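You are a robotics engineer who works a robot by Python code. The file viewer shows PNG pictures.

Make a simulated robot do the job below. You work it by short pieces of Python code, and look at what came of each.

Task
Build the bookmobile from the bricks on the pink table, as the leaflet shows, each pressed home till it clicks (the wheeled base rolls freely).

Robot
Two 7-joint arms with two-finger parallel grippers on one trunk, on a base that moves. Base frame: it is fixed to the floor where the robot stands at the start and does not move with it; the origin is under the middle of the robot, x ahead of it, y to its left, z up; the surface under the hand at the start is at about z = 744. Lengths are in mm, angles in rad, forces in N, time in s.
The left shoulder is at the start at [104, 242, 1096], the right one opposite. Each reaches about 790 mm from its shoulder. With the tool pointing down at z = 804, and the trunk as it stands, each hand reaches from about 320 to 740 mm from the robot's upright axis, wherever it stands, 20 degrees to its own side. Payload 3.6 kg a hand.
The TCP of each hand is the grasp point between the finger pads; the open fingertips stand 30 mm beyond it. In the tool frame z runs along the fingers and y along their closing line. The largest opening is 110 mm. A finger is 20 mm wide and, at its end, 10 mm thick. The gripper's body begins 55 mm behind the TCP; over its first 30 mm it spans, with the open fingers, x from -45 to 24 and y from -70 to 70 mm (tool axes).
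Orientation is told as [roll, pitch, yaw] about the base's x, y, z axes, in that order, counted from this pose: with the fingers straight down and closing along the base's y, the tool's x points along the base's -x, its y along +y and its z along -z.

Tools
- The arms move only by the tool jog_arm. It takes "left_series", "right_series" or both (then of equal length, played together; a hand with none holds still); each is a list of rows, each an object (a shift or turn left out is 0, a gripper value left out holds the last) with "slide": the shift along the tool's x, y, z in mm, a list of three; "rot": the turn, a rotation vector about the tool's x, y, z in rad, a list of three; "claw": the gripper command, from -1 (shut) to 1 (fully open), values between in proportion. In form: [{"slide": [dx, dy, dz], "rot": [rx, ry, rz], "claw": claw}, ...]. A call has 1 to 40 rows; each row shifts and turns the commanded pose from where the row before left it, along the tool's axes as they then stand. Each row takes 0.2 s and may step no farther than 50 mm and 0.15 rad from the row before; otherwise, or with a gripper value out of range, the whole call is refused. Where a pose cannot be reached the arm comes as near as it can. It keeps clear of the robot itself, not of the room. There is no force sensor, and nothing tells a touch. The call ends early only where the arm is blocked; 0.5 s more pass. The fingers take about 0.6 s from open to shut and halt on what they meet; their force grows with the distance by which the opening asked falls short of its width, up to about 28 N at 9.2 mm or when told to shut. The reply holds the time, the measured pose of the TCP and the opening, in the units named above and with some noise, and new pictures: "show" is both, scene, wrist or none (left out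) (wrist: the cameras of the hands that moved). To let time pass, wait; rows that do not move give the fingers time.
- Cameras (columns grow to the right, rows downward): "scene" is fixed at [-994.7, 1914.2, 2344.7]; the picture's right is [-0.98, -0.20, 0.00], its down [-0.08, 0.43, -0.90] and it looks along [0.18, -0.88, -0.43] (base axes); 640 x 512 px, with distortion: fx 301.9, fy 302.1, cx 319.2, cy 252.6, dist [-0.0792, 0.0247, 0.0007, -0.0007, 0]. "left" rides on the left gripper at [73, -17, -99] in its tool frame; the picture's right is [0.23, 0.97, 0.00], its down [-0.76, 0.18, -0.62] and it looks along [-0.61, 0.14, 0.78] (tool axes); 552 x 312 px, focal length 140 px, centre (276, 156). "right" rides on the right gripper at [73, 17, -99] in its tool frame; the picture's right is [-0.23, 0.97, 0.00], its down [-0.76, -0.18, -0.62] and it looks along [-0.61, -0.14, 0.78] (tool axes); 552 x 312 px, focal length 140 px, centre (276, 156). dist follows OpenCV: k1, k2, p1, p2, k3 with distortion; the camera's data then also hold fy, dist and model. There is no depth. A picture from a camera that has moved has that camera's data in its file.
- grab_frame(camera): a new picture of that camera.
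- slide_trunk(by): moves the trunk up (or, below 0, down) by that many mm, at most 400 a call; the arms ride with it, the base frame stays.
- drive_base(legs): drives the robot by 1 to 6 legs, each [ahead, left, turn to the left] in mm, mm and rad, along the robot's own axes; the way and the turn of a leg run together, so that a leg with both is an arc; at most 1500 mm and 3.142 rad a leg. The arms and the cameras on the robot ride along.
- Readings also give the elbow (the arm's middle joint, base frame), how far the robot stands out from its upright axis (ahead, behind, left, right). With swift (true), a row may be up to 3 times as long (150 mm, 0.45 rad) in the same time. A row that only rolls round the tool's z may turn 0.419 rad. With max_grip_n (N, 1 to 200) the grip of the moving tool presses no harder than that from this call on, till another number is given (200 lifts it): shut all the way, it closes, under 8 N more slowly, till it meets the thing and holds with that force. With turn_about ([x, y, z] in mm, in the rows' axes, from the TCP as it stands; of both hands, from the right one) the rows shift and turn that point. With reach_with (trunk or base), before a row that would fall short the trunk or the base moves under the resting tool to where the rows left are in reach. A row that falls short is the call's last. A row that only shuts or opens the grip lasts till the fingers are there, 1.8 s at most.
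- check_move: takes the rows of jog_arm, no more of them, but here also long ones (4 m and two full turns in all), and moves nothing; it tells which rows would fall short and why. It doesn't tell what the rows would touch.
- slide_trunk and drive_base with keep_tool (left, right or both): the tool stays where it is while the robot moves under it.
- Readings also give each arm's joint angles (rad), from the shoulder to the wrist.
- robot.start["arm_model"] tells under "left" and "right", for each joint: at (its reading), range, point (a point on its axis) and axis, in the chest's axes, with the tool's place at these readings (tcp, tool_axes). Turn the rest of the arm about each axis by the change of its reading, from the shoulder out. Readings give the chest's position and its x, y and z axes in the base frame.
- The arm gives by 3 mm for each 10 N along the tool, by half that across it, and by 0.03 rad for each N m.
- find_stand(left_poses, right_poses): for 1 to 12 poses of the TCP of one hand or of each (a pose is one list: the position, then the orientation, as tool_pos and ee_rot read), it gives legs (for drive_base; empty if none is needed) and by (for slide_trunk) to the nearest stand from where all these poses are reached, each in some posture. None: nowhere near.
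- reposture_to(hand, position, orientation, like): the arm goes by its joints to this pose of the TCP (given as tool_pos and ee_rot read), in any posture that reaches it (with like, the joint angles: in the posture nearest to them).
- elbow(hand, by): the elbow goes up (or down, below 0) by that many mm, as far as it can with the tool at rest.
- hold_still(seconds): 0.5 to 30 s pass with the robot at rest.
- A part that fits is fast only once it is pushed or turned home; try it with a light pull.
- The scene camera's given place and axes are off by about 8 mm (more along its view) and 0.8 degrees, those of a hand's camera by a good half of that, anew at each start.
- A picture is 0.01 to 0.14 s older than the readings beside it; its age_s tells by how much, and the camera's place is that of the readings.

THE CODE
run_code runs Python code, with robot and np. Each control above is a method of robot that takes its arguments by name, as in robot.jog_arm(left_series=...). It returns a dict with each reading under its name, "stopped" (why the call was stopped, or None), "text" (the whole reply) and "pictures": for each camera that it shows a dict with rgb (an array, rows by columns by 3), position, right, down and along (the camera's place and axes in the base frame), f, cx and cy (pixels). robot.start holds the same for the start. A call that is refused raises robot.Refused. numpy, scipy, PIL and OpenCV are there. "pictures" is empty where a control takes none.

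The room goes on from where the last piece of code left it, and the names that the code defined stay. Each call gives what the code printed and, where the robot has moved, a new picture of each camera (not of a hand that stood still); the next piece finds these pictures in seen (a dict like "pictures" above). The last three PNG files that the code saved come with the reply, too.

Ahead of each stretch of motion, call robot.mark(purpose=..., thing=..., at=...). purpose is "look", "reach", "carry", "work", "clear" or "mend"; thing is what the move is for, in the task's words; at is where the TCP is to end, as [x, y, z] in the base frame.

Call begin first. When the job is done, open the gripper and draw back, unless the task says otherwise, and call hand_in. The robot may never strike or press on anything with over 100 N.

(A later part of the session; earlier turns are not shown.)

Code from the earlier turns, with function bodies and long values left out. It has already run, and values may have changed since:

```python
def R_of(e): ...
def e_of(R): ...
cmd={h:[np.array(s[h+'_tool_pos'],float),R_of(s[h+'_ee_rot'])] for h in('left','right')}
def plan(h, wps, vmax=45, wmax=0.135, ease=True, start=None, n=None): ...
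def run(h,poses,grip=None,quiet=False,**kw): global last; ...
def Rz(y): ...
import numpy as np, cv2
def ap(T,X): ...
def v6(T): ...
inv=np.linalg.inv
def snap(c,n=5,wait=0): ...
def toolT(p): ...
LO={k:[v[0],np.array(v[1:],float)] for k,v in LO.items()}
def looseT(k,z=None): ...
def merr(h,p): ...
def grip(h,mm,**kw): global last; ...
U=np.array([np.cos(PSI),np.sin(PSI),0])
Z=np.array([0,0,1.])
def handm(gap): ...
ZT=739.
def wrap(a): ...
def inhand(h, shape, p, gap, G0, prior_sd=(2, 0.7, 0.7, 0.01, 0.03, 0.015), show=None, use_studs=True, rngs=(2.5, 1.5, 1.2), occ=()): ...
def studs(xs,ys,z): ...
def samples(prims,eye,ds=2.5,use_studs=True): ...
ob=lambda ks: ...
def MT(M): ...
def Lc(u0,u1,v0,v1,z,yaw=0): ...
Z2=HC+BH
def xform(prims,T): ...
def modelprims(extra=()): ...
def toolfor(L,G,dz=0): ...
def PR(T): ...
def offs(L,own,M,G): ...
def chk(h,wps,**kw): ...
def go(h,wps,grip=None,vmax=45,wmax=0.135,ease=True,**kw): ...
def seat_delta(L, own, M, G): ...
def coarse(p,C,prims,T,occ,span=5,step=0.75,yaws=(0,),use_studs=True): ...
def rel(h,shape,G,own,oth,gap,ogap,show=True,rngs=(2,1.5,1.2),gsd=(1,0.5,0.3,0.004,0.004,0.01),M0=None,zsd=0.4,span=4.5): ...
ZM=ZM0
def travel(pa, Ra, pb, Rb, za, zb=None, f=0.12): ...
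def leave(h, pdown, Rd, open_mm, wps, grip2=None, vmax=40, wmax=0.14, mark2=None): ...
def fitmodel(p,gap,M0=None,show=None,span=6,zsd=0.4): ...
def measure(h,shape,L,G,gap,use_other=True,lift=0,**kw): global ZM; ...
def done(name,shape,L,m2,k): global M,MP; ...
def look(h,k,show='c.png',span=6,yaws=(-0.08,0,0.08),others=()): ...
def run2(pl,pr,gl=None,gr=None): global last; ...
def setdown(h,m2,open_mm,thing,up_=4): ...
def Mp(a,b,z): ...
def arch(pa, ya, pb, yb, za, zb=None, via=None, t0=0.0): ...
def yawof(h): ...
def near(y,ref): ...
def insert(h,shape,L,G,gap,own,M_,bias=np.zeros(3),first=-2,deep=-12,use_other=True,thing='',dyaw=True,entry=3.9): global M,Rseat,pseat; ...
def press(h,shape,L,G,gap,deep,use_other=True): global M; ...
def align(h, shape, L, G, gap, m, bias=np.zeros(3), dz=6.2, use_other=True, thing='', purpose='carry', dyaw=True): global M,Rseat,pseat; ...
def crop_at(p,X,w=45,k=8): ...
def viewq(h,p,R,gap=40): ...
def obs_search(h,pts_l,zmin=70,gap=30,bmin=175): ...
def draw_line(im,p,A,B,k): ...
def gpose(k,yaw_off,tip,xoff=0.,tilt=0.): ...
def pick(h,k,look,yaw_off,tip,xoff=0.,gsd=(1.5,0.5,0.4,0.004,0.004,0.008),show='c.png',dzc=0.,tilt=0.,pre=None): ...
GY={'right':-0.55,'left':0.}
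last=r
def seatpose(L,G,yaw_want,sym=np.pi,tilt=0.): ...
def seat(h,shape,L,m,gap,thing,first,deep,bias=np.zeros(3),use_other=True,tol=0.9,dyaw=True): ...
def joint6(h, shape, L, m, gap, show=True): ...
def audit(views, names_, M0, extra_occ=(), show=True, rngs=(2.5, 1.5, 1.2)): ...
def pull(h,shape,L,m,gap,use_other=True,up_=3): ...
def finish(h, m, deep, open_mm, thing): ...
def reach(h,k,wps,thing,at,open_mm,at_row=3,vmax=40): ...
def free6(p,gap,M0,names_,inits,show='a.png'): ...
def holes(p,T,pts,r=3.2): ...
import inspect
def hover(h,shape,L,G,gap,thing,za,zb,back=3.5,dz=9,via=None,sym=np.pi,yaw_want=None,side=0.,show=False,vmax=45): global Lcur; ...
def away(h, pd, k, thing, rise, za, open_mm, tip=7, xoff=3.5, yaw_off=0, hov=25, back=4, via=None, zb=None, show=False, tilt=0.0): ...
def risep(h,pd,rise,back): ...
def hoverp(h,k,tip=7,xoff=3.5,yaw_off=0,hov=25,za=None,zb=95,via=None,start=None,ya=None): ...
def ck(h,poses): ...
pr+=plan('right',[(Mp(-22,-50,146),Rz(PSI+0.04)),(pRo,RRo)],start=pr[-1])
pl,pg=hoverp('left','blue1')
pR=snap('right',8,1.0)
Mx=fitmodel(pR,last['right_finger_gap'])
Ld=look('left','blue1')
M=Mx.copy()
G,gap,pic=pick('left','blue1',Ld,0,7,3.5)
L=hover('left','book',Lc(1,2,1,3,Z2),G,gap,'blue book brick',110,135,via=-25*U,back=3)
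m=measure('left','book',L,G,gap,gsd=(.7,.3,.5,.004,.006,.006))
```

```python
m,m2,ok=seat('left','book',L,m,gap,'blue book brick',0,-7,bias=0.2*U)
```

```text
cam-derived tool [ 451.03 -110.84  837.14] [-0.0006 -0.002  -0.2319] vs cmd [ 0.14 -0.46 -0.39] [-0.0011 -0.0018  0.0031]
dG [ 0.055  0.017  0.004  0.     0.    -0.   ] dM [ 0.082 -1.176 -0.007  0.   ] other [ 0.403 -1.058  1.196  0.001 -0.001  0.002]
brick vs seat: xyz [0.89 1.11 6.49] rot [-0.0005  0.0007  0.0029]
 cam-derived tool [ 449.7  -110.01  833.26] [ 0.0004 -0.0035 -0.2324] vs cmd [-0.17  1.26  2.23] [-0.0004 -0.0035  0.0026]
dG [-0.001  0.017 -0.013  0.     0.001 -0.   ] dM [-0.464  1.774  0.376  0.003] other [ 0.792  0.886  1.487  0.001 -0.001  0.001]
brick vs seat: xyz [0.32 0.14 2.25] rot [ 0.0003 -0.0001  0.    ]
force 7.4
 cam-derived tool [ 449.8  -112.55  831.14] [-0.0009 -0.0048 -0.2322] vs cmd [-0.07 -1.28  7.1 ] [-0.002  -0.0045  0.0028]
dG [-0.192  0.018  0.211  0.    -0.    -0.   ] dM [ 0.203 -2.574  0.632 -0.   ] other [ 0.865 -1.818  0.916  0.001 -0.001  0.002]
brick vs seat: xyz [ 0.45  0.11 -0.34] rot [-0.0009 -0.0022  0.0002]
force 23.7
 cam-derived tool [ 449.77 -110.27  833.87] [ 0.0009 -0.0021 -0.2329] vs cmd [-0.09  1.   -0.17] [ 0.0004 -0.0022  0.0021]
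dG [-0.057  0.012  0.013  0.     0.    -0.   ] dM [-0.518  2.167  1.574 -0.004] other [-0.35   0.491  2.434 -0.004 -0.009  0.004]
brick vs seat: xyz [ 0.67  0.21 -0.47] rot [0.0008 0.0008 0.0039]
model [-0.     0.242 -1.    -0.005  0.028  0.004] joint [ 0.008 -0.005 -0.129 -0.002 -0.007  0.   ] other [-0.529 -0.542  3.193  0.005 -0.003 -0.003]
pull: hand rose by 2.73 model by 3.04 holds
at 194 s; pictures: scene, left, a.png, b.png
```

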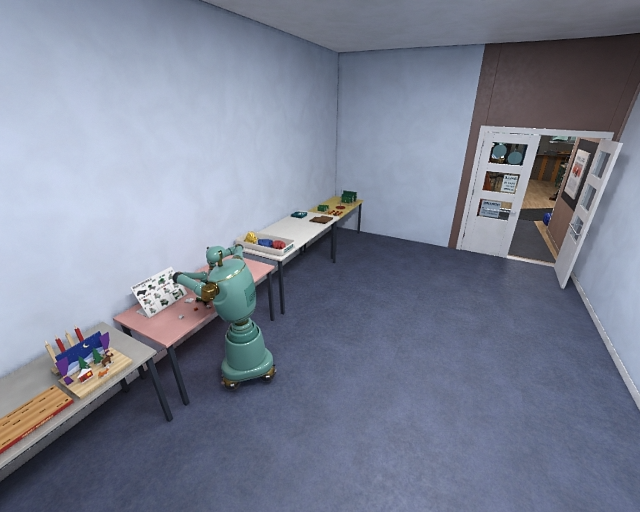

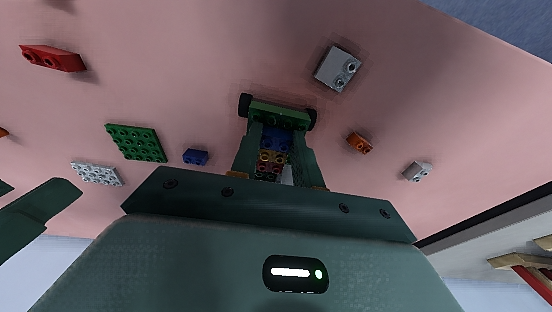

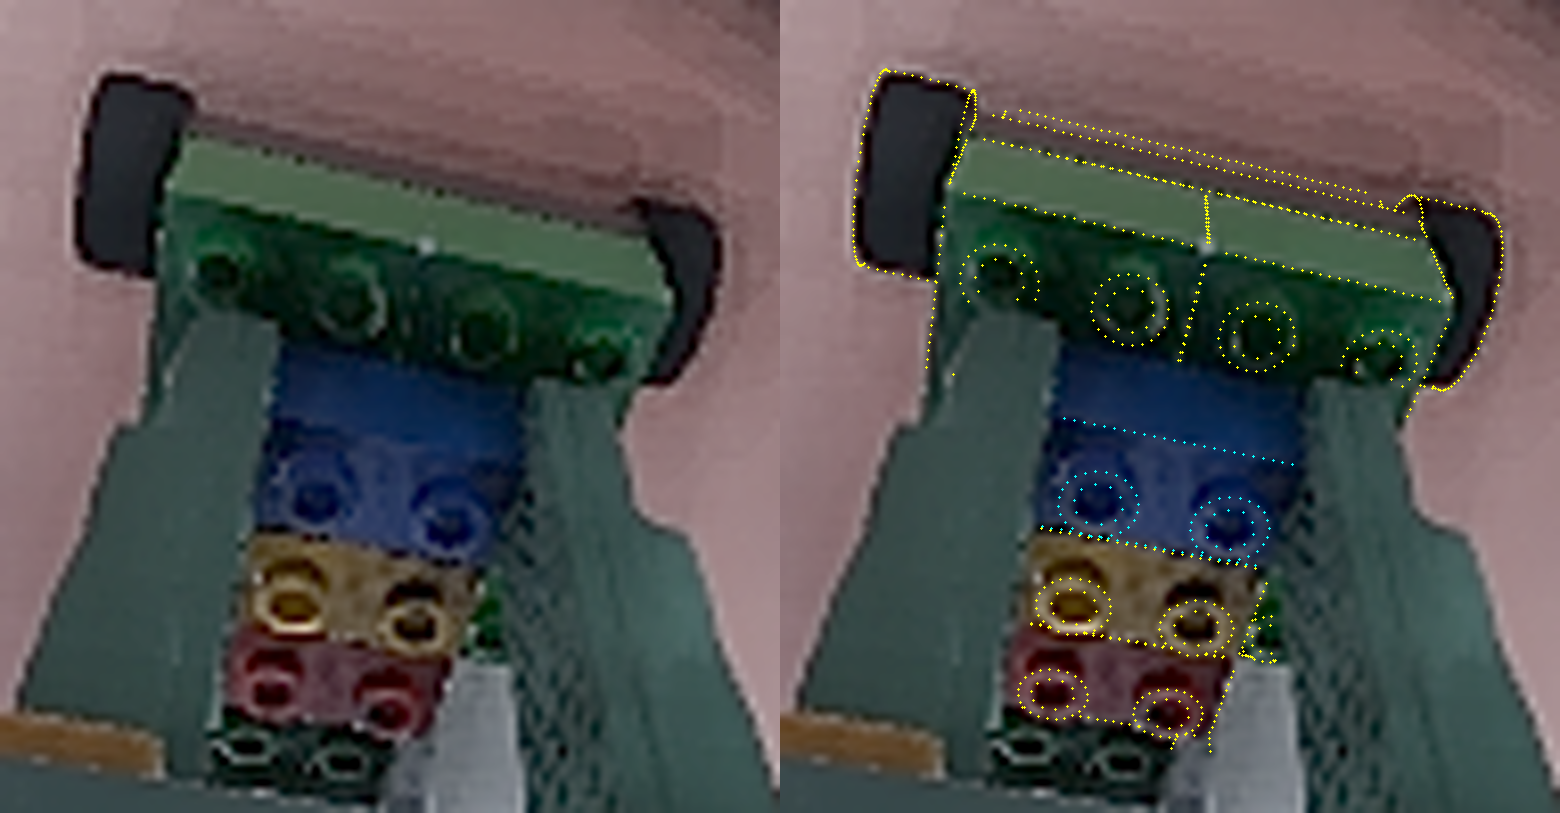

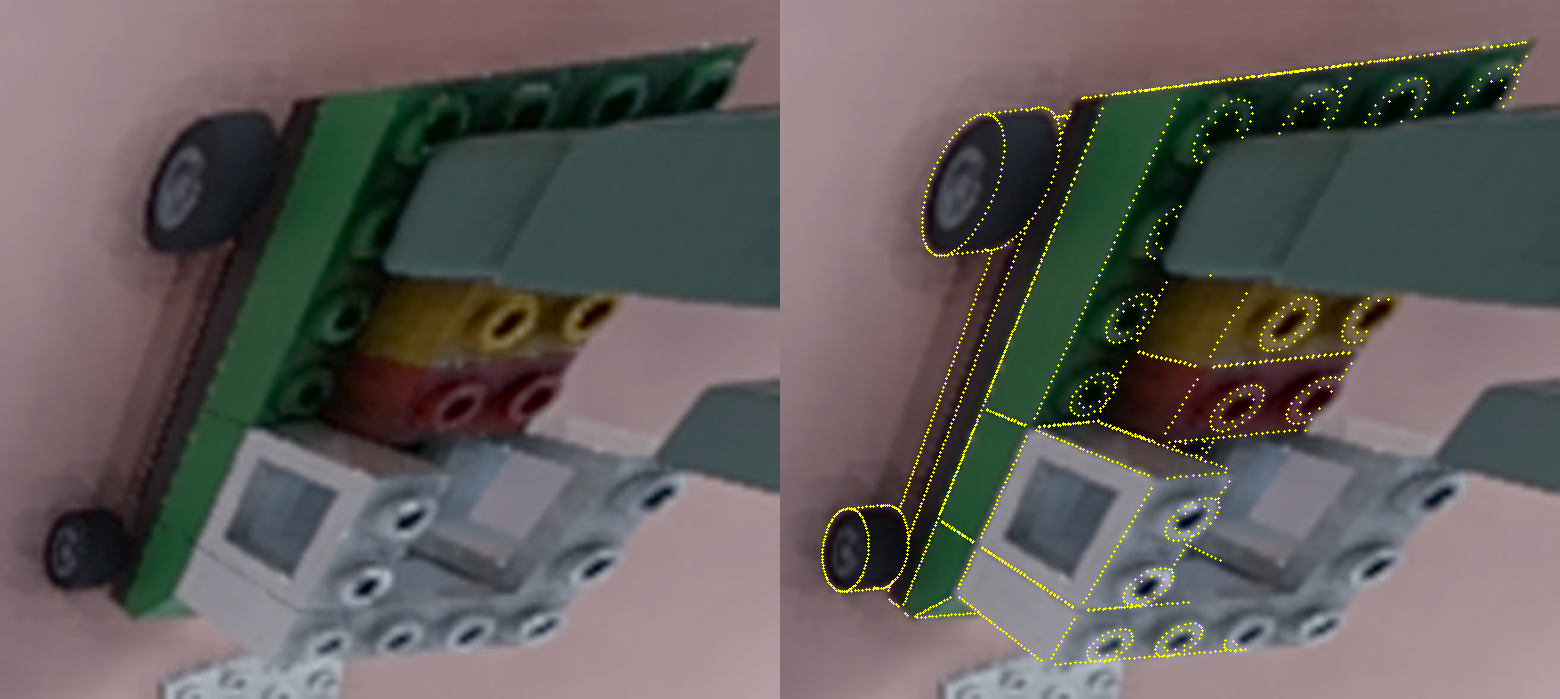

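```python
pd=finish('left',m,-8,44,'blue book brick')
done('B1','book',L,m2,'blue1')
away('left',pd,'or1','orange book brick',40,128,50,zb=110,back=3,show=True)
away('left',pd,'or1','orange book brick',40,128,50,zb=110,back=3)
Ld=look('left','or1');print(LO['or1'])
pR=snap('right',8,0.2)
Mx=fitmodel(pR,last['right_finger_gap'])
x=audit([(pR,last['right_finger_gap'])],['B1','R3','Y2'],Mx,extra_occ=[(handm(50),toolT(Ld))])
```

```text
[-44.7  -0.9  95. ] -0.23
[-46.6  -0.9 109. ] -0.23
[-46.6  -0.9 129. ] -0.23
[-45.2  13.9 134.5] -0.27
[-42.   46.5 127.4] -0.35
[-38.4  84.9 118.1] -0.44
[-34.8 122.1 106.4] -0.52
[-33.7 133.   78.1] -0.55
[-33.7 133.   62.3] -0.55
left [489.3, 17.3, 804.2] [0.003, 0.003, -0.55] gap 50.3 err [-1.5  0.8  0.1] [ 0.004  0.001 -0.001]
 cam-derived tool [490.5   16.27 804.24] [ 0.0039  0.0031 -0.5481] vs cmd [-0.26 -0.27  0.18] [0.005  0.0006 0.0009]
fit [496.42, 13.383, -0.514, 742.06] 
 sd [0.246, 0.256, 0.026, 0.01] 
 n,med [(125, 0.31)]
['book', array([496.4201,  13.3826,  -0.5139])]
model [ 491.897 -120.531  741.222   -0.225]
R3 [ 0.014 -0.01  -0.082 -0.006 -0.003  0.   ]
Y2 [ 0.02  -0.005 -0.117 -0.006 -0.004  0.001]
B1 [-0.039 -0.003 -0.118 -0.009  0.004  0.001]
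at 199 s; pictures: scene, left, c.png, a.png
```

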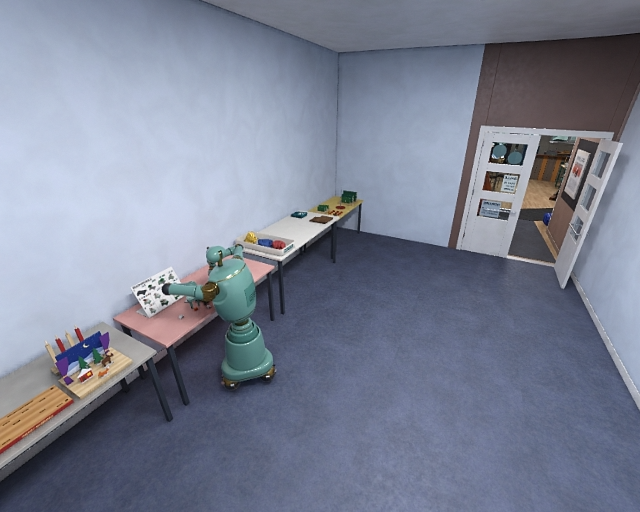

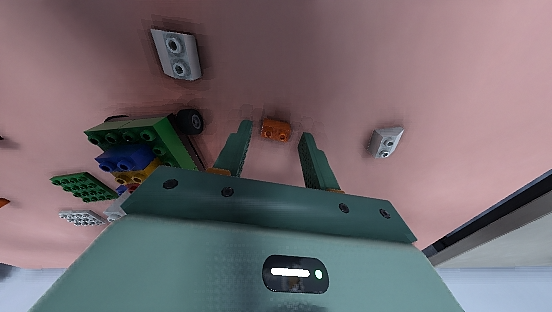

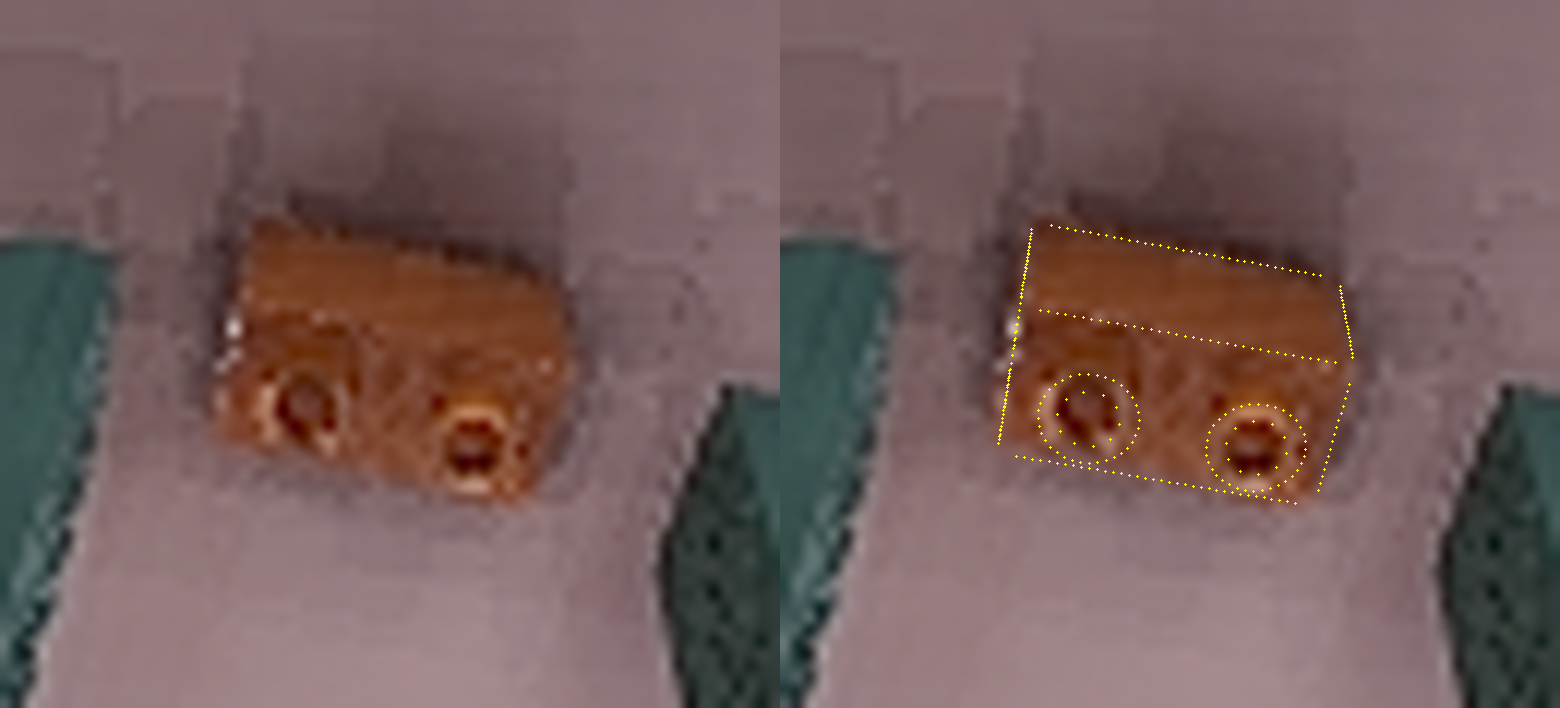

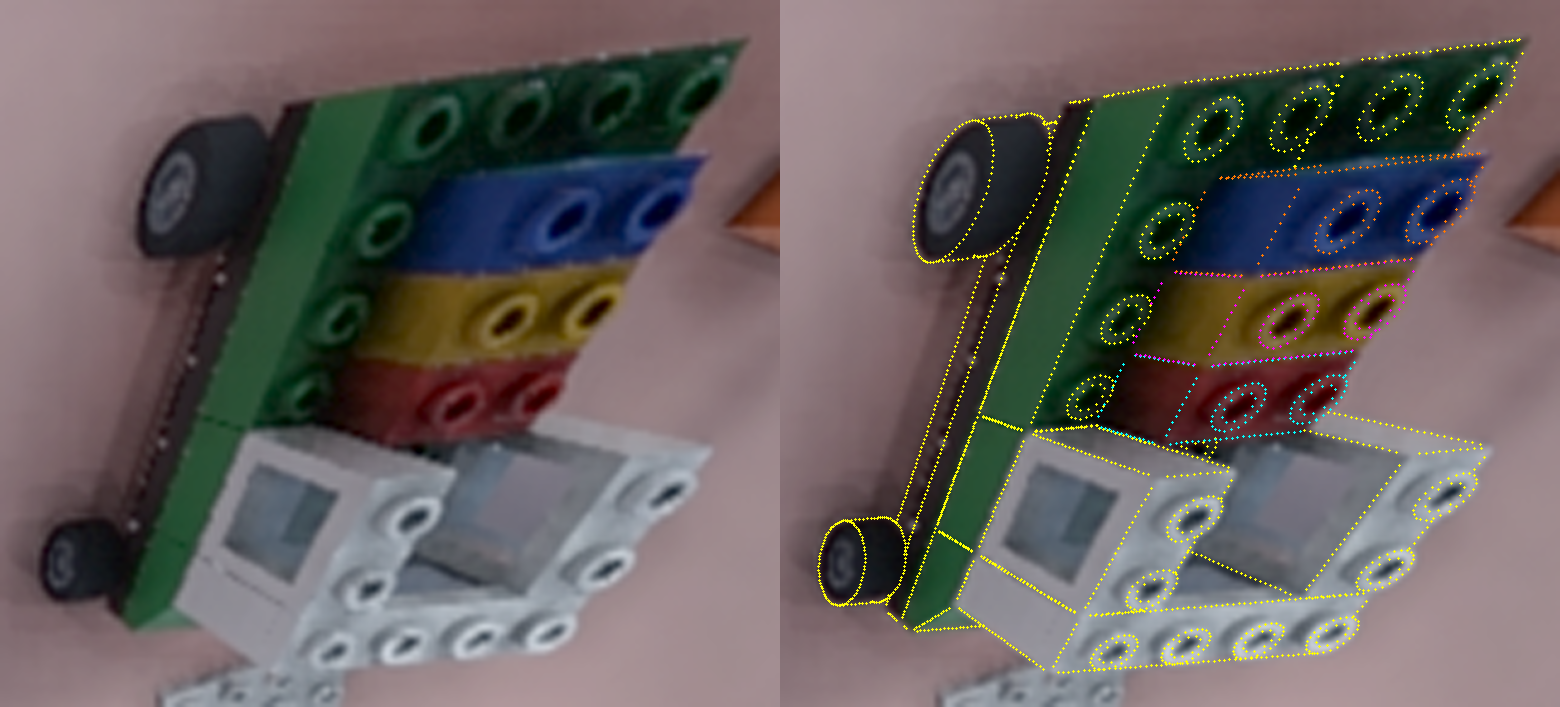

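```python
M=Mx.copy();M[2]=ZM
robot.mark(purpose='reach',thing='orange book brick',at=gpose('or1',0,7,2.8)[0].tolist())
G,gap,pic=pick('left','or1',Ld,0,7,2.8)
print(gap,v6(G))
hover('left','book',Lc(0,1,1,3,Z2),G,gap,'orange book brick',110,122,via=-12*U,back=3,show=True)
```

```text
left [493.1, 14.2, 780.4] [0.005, -0.007, -0.511] gap 30.7 err [-1.1 -0.8  1.3] [ 0.001 -0.009  0.003]
 cam-derived tool [492.93  14.44 779.33] [ 0.0047 -0.0047 -0.5105] vs cmd [-1.25 -0.52  0.27] [ 0.0018 -0.0064  0.0034]
fit [1.338, -0.107, 0.099, -0.0, 0.0, 0.002] 
 sd [0.285, 0.388, 0.39, 0.004, 0.004, 0.008] 
 n,med [(87, 0.31)]
in hand [-1.75 -0.1  37.38]
30.7 [-1.7542 -0.1039 37.3842  0.003  -3.1391 -0.0031]
[-28.  132.6  54. ] -0.51
[-28.  132.6  89.6] -0.51
[-41.9 106.6 111.5] -0.46
[-56.1  67.6 116.2] -0.37
[-61.6  32.8 120.3] -0.29
[-61.7  25.2 121.2] -0.28
[-61.4   9.8 117.5] -0.24
[-60.8   0.1 105.3] -0.22
[-60.8   0.1  97.6] -0.22
at 202 s; pictures: scene, left, c.png
```

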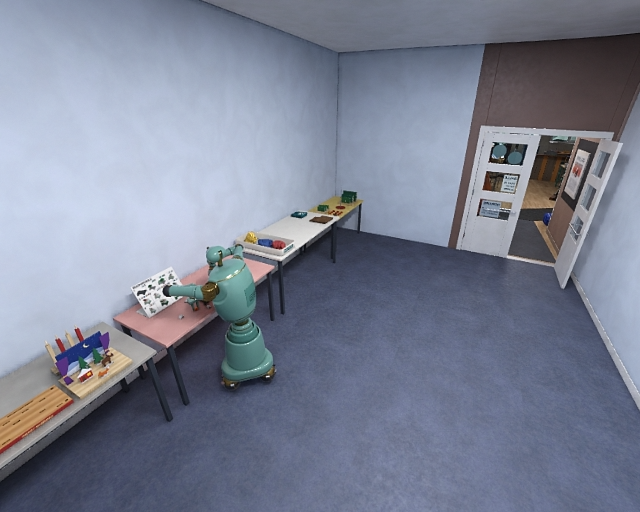

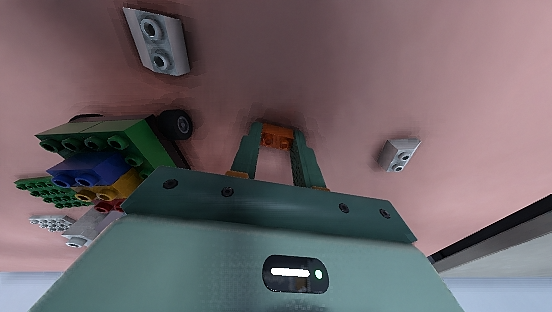

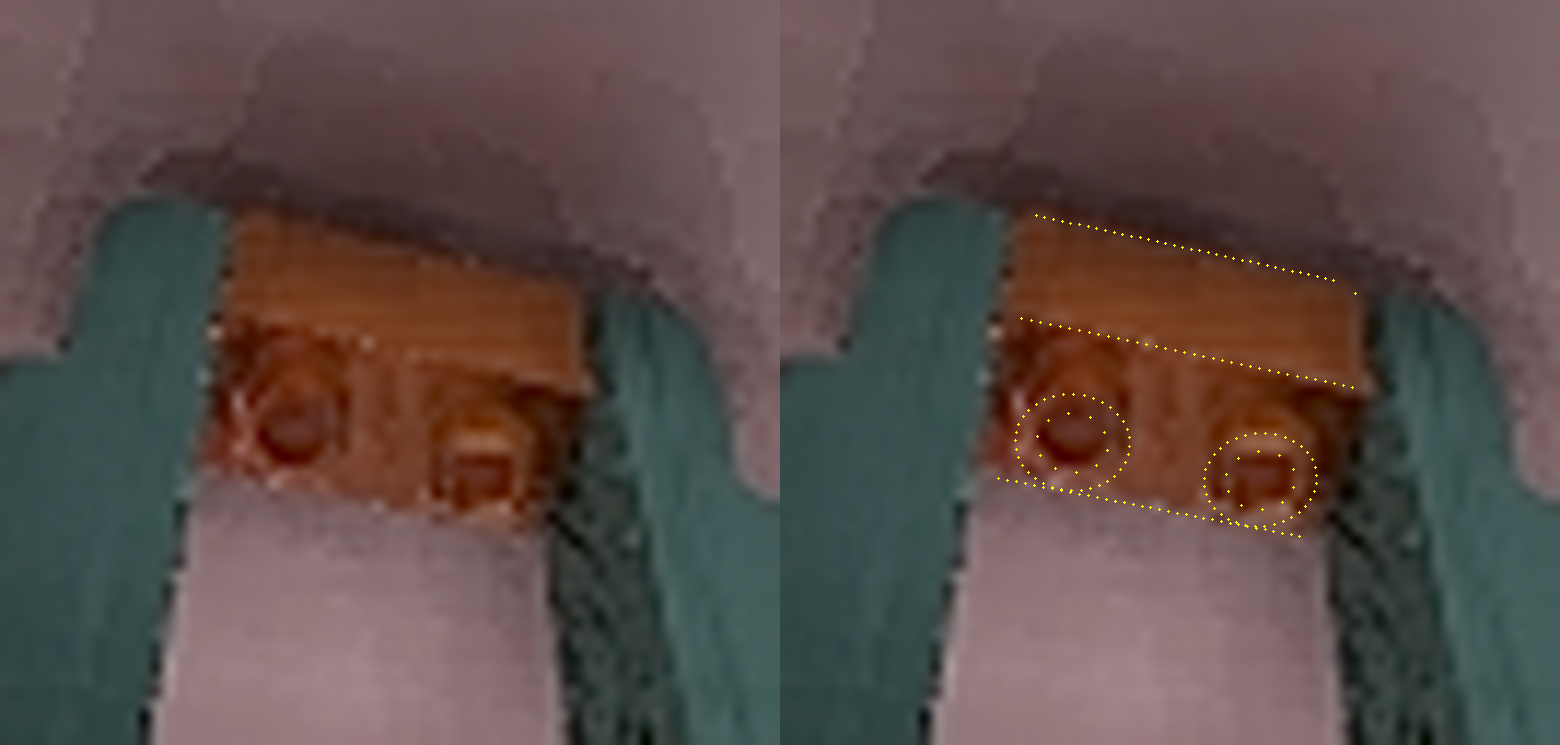

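```python
L=hover('left','book',Lc(0,1,1,3,Z2),G,gap,'orange book brick',110,122,via=-12*U,back=2.5)
m=measure('left','book',L,G,gap,gsd=(.7,.3,.5,.004,.006,.006))
```

```text
left [433.1, -105.2, 839.8] [0.002, -0.003, -0.225] gap 30.7 err [-0.1  1.8  0.4] [ 0.001 -0.003 -0.002]
 cam-derived tool [ 433.35 -106.79  839.23] [ 0.0003 -0.003  -0.2241] vs cmd [ 0.16  0.18 -0.16] [-0.0004 -0.003  -0.0008]
dG [ 0.029 -0.051  0.075 -0.001  0.     0.002] dM [ 0.748 -0.6    0.387 -0.003] other [ 0.36  -0.905  1.416  0.002  0.001  0.001]
brick vs seat: xyz [-3.17  0.41  8.38] rot [-0.0009 -0.0002 -0.    ]
at 204 s; pictures: scene, left, a.png, b.png
```

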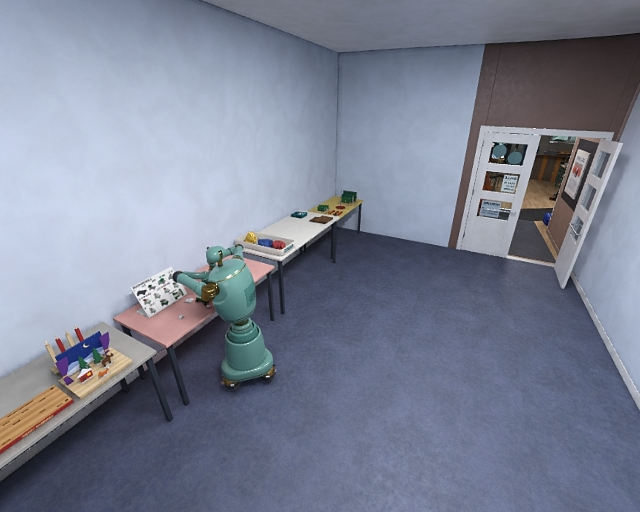

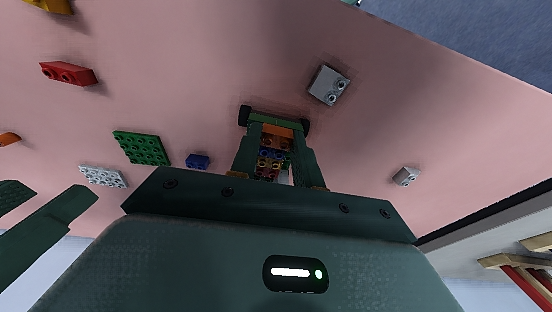

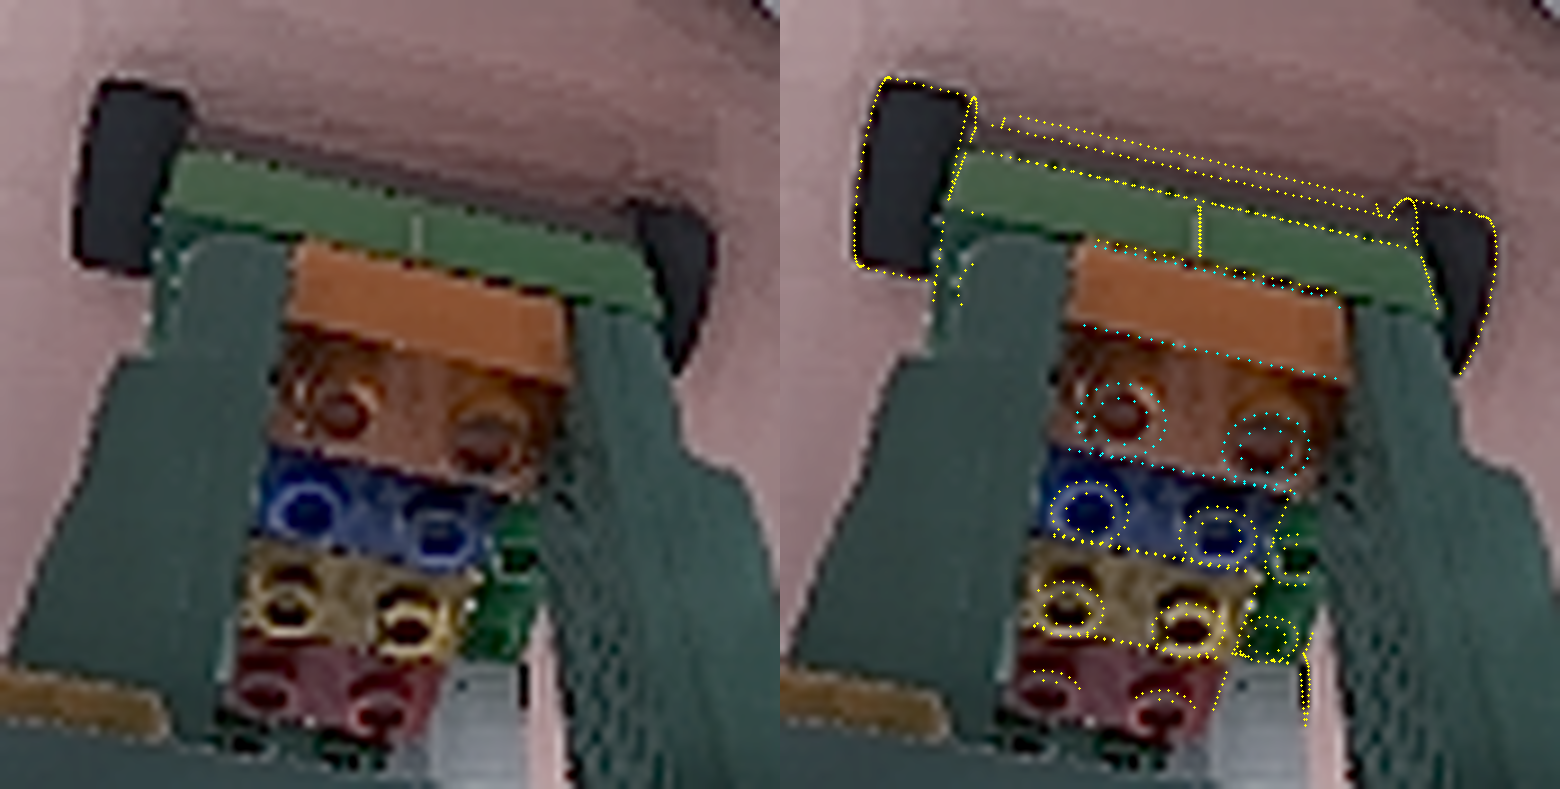

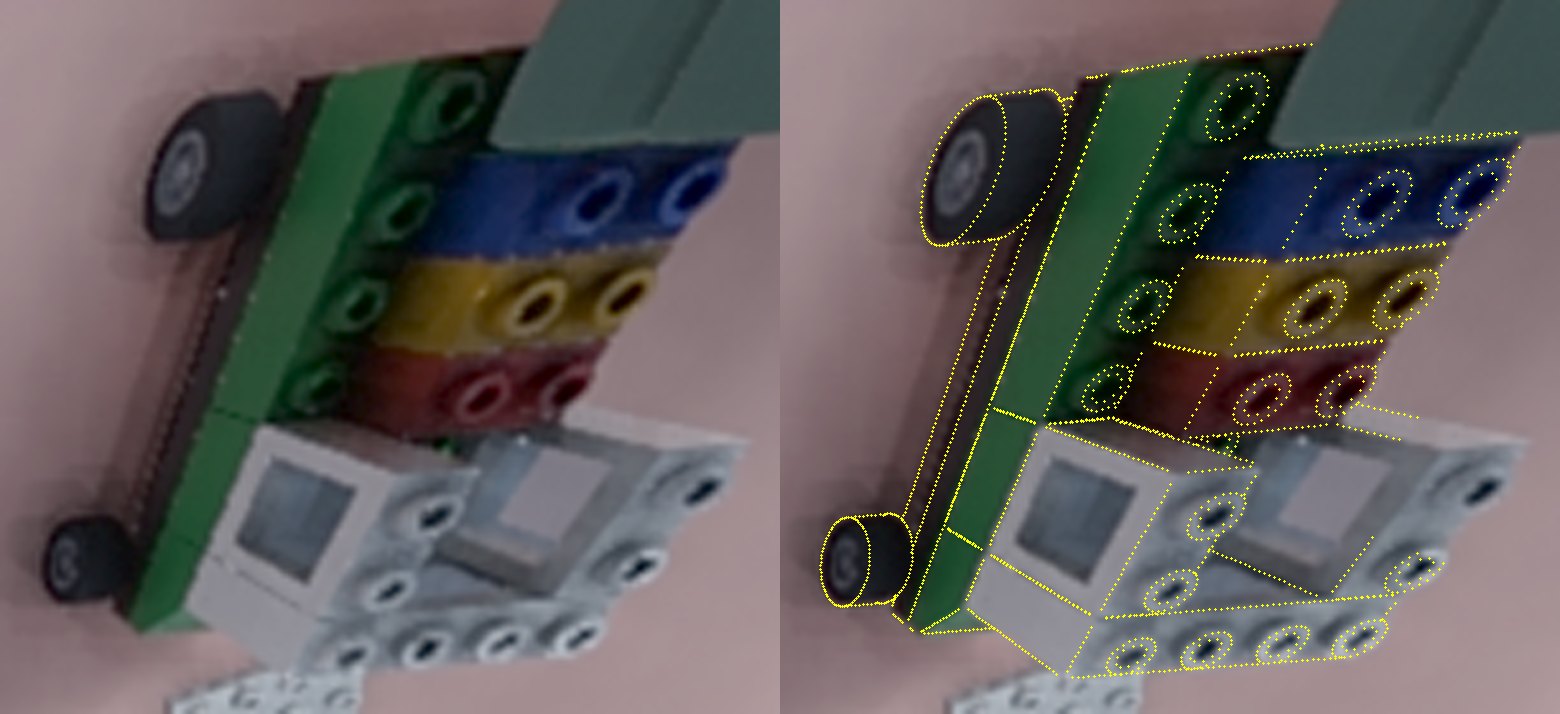

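```python
h='left'
m=align(h,'book',L,m['G'],gap,m,dz=6.8,thing='orange book brick');G=m['G']
assert np.abs(m['v'][:2]).max()<1.5
m=insert(h,'book',L,G,gap,m['own'],m['M'],first=0,deep=-3.5,thing='orange book brick',dyaw=False)
x=joint6(h,'book',L,m,gap)
```

```text
cam-derived tool [ 436.52 -107.93  836.75] [-0.0007 -0.005  -0.2255] vs cmd [ 0.33  0.16 -1.05] [-0.0018 -0.0047 -0.0022]
dG [ 0.057 -0.045  0.009 -0.001  0.001  0.001] dM [ 1.081 -0.51   0.164  0.001] other [ 0.478 -1.391  1.448  0.001 -0.     0.001]
brick vs seat: xyz [-0.98  0.24  6.13] rot [-0.0013 -0.0015 -0.0038]
 cam-derived tool [ 438.02 -109.48  834.64] [ 0.0014 -0.0097 -0.2248] vs cmd [ 0.94 -0.92  2.97] [-0.0008 -0.0098 -0.0015]
dG [-0.143 -0.018  0.184 -0.001  0.001  0.001] dM [ 1.889 -1.232 -0.007  0.001] other [ 0.861 -2.263  1.265  0.002  0.     0.003]
brick vs seat: xyz [-0.97 -0.02  4.01] rot [ 0.0023 -0.0052 -0.0055]
force 9.9
NOT ENTERED
model [-0.02  -0.055 -0.03  -0.002  0.005 -0.002] joint [ 0.001  0.013  1.802  0.006 -0.001 -0.001] other [ 0.751 -2.408  1.479  0.006  0.004  0.002]
at 206 s; pictures: scene, left, a.png, b.png
```

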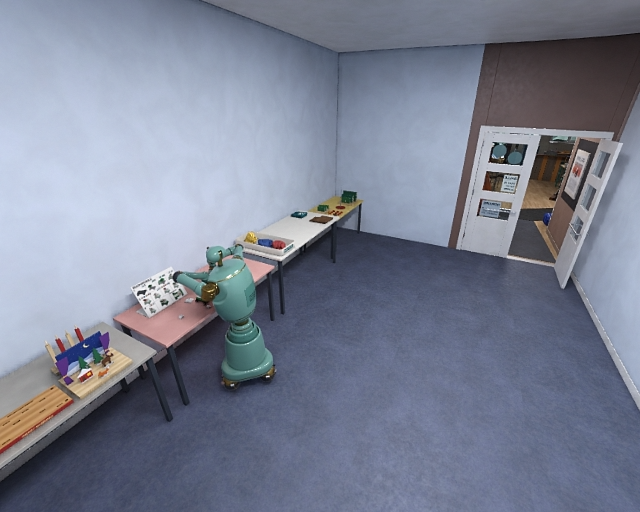

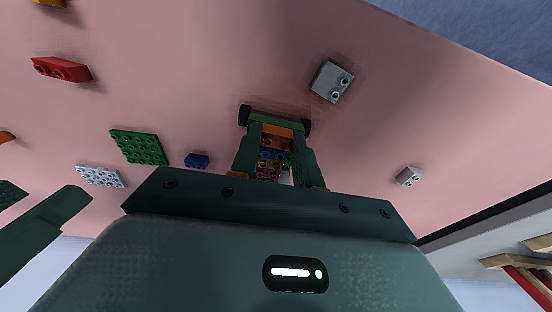

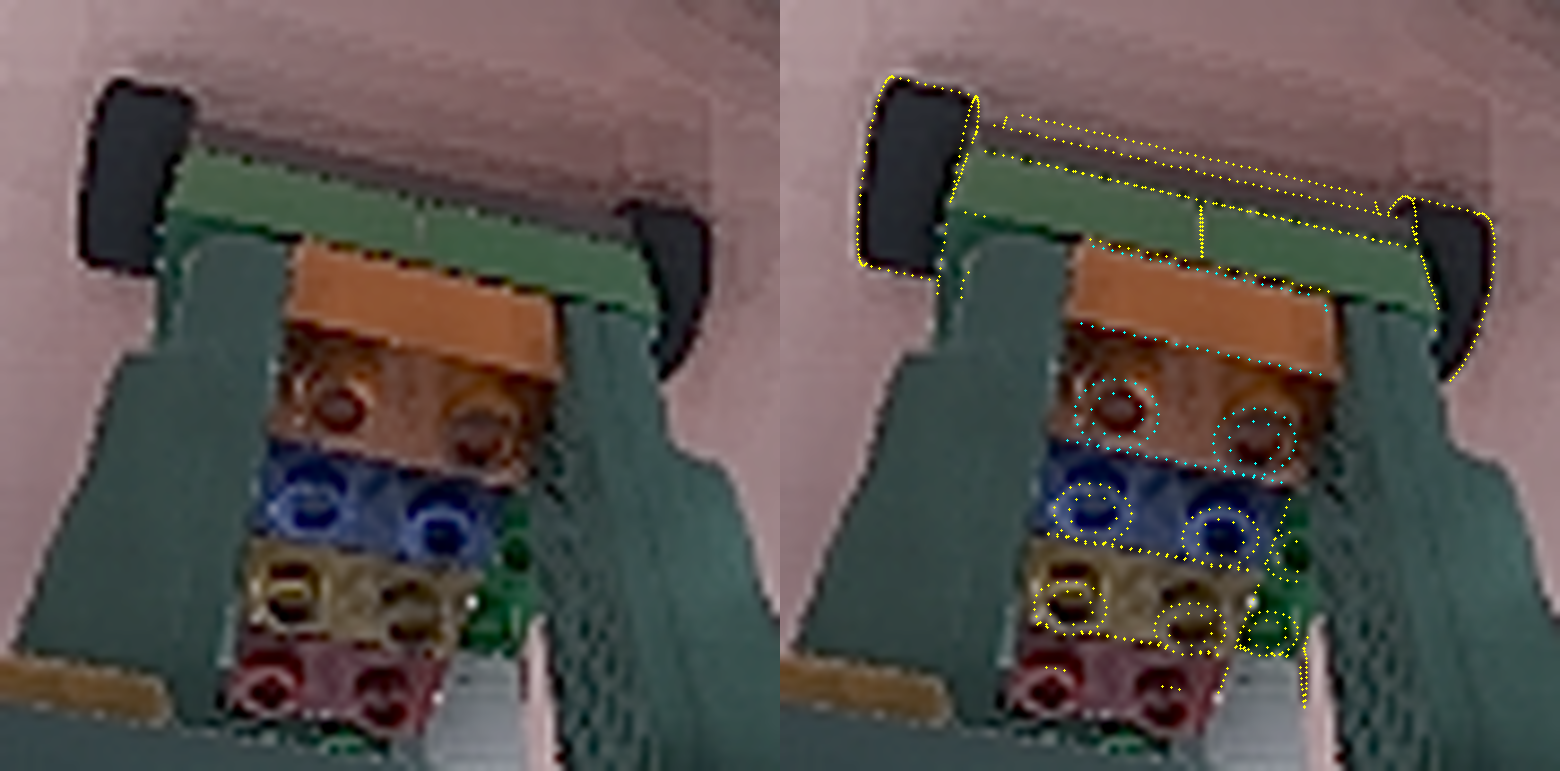

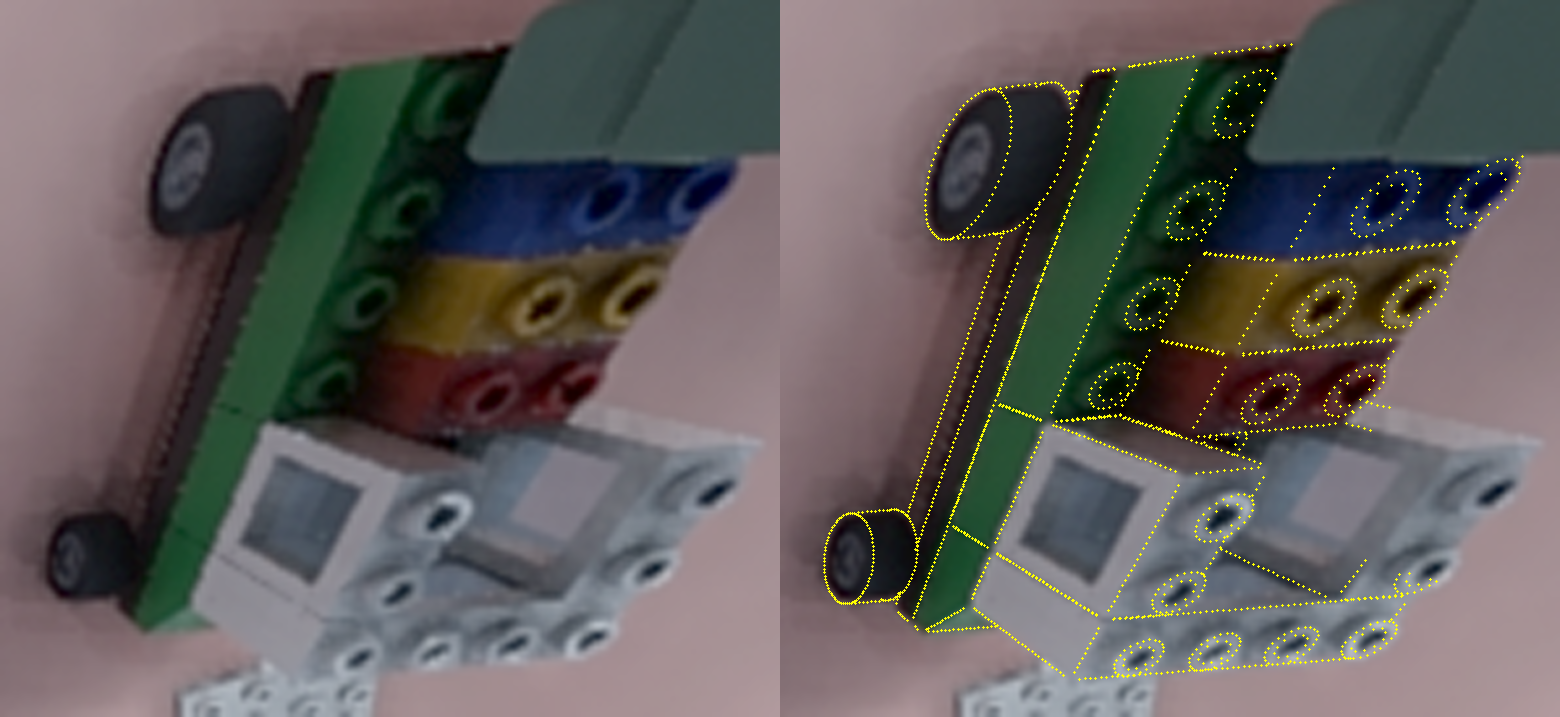

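```python
M=m['M'].copy();M[2]=ZM
Um=MT(M)[:3,0];Vm=MT(M)[:3,1];R0=cmd[h][1]
pb=ap(MT(M),[-48,118,0]);pb[2]=ZT+G[2,3]+0.2
p0=cmd[h][0]
robot.mark(purpose='mend',thing='orange book brick',at=pb.tolist())
poses=[(p0+6*Z-0.5*Um,R0),(p0+14*Z-3*Um,R0)]
w=[(p0+26*Z-5*Um+12*Vm,R0),(p0+24*Z-2*Um+70*Vm,R0),(pb+45*Z-6*Vm,R0),(pb+20*Z,R0)]
poses+=plan(h,w,vmax=32,start=poses[-1],ease=False)+[(pb+7*Z,R0),(pb,R0),(pb,R0)]
for p,R in poses: print(ap(inv(MT(M)),p).round(1))
assert ck(h,poses)
run(h,poses)
p=snap(h,8,0.8);merr(h,p);T=toolT(p)@G;print(T[:3,3]-[0,0,ZT])
```

```text
[-60.8   0.8  95.9]
[-63.3   0.8 103.9]
[-64.5  26.6 115.4]
[-62.9  57.4 114.3]
[-57.6  84.2 103.8]
[-49.4 108.   85.9]
[-48.  118.   57.9]
[-48.  118.   44.9]
[-48.  118.   37.9]
[-48.  118.   37.9]
left [474.6, 5.2, 779.9] [-0.001, -0.002, -0.228] gap 30.7 err [-0.7  2.3  0.2] [-0.001 -0.002 -0.228]
 cam-derived tool [475.32   1.7  779.85] [-0.0008 -0.0047 -0.003 ] vs cmd [-0.02 -1.19  0.13] [-0.0008 -0.0047 -0.003 ]
[477.0721   1.1128   0.3356]
at 208 s; pictures: scene, left
```

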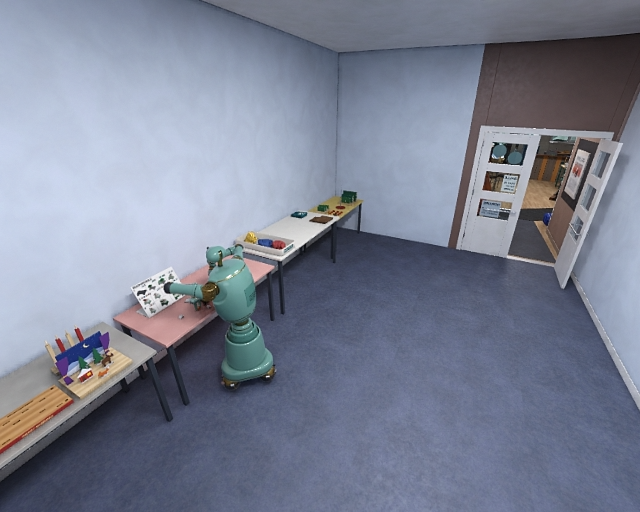

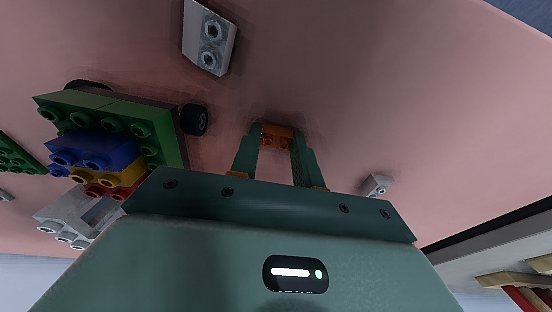

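```python
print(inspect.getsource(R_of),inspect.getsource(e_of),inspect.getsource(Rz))
R0=np.diag([-1.,1,-1])
import dis,types
used=set()
def names(co):
    s={i.argval for i in dis.get_instructions(co) if i.opname=='LOAD_GLOBAL'}
    for c in co.co_consts:
        if isinstance(c,types.CodeType): s|=names(c)
    return s
for n in ['plan','rows_of','report','run','go','run2','grip','snap','merr','toolT','camW','Mp','MT','arch','travel','near','yawof','reach','look','gpose','pick','seatpose','measure','seat','align','insert','press','pull','finish','done','fitmodel','audit','joint6','overlay','holes','Lc','rel','offs','seat_delta','inhand','fitloose','coarse','efit','search','prep','vis_edges','hidden','samples','_samples','pj','camT','camo','camtool','handm','TT','T6','v6','ap','xform','modelprims','Rz','R_of','e_of','claw','chk','looseT','toolfor']:
    used|=names(globals()[n].__code__)
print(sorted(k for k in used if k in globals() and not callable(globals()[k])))
merr(h,p)
```

```text
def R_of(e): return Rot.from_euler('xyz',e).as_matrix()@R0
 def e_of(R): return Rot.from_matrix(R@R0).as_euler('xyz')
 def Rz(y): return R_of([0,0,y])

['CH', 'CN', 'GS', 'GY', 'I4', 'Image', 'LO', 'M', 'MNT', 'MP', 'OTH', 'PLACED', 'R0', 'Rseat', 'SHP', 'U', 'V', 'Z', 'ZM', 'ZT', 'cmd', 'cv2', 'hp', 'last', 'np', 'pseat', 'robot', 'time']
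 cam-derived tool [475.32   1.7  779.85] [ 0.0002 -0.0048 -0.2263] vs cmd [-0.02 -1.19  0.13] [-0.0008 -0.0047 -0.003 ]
at 208 s; pictures: none, as the robot has not moved
```

```python
Rc=cmd[h][1];pc=cmd[h][0].copy()
Tb=toolT(p)@G;LO['or1'][1]=np.array([Tb[0,3],Tb[1,3],np.arctan2(Tb[1,0],Tb[0,0])]);print(LO['or1'])
pn=pc+3.0*Rc[:,0]-0.4*Z
robot.mark(purpose='mend',thing='orange book brick',at=pn.tolist())
run(h,[(pc-0.4*Z,Rc),(pc-0.4*Z,Rc),(pc-0.4*Z,Rc),(pn,Rc),(pn,Rc)],{0:38},quiet=True)
r=grip(h,0);gap=r['left_finger_gap']
p=snap(h,8,0.8);merr(h,p)
G0=inv(toolT(p))@looseT('or1');G0[1,3]=GY[h];G0[:3,:3]=G[:3,:3];print(G0[:3,3])
G=inhand(h,'book',p,gap,G0,prior_sd=(1.5,0.5,0.4,0.004,0.004,0.008),show='c.png');print(v6(G))
pR=snap('right',8,0.2)
Mx=fitmodel(pR,last['right_finger_gap'])
x=audit([(pR,last['right_finger_gap'])],['B1','R3','Y2'],Mx,extra_occ=[(handm(gap),toolT(p))])
```

```text
['book', array([477.0721,   1.1128,  -0.2321])]
left [472.8, 4.1, 778.5] [-0.001, -0.001, -0.227] gap 30.7 err [ 0.4  0.5 -0.8] [-0.001 -0.001 -0.004]
 cam-derived tool [471.97   2.42 778.87] [-0.0009 -0.0025 -0.2267] vs cmd [-0.44 -1.14 -0.46] [-0.0014 -0.0022 -0.0034]
[-5.1702  0.     36.82  ]
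fit [0.034, -0.034, 0.042, -0.0, 0.0, 0.002] 
 sd [0.31, 0.364, 0.387, 0.004, 0.004, 0.008] 
 n,med [(83, 0.24)]
[-5.1356 -0.0315 36.8621  0.0116 -3.1381 -0.0005]
model [ 494.164 -121.013  741.175   -0.224]
R3 [ 0.022 -0.016 -0.114 -0.008 -0.005  0.001]
Y2 [ 0.008 -0.002 -0.102 -0.003 -0.004  0.001]
B1 [-0.116  0.004 -0.067 -0.008  0.009  0.001]
at 210 s; pictures: scene, c.png, a.png
```

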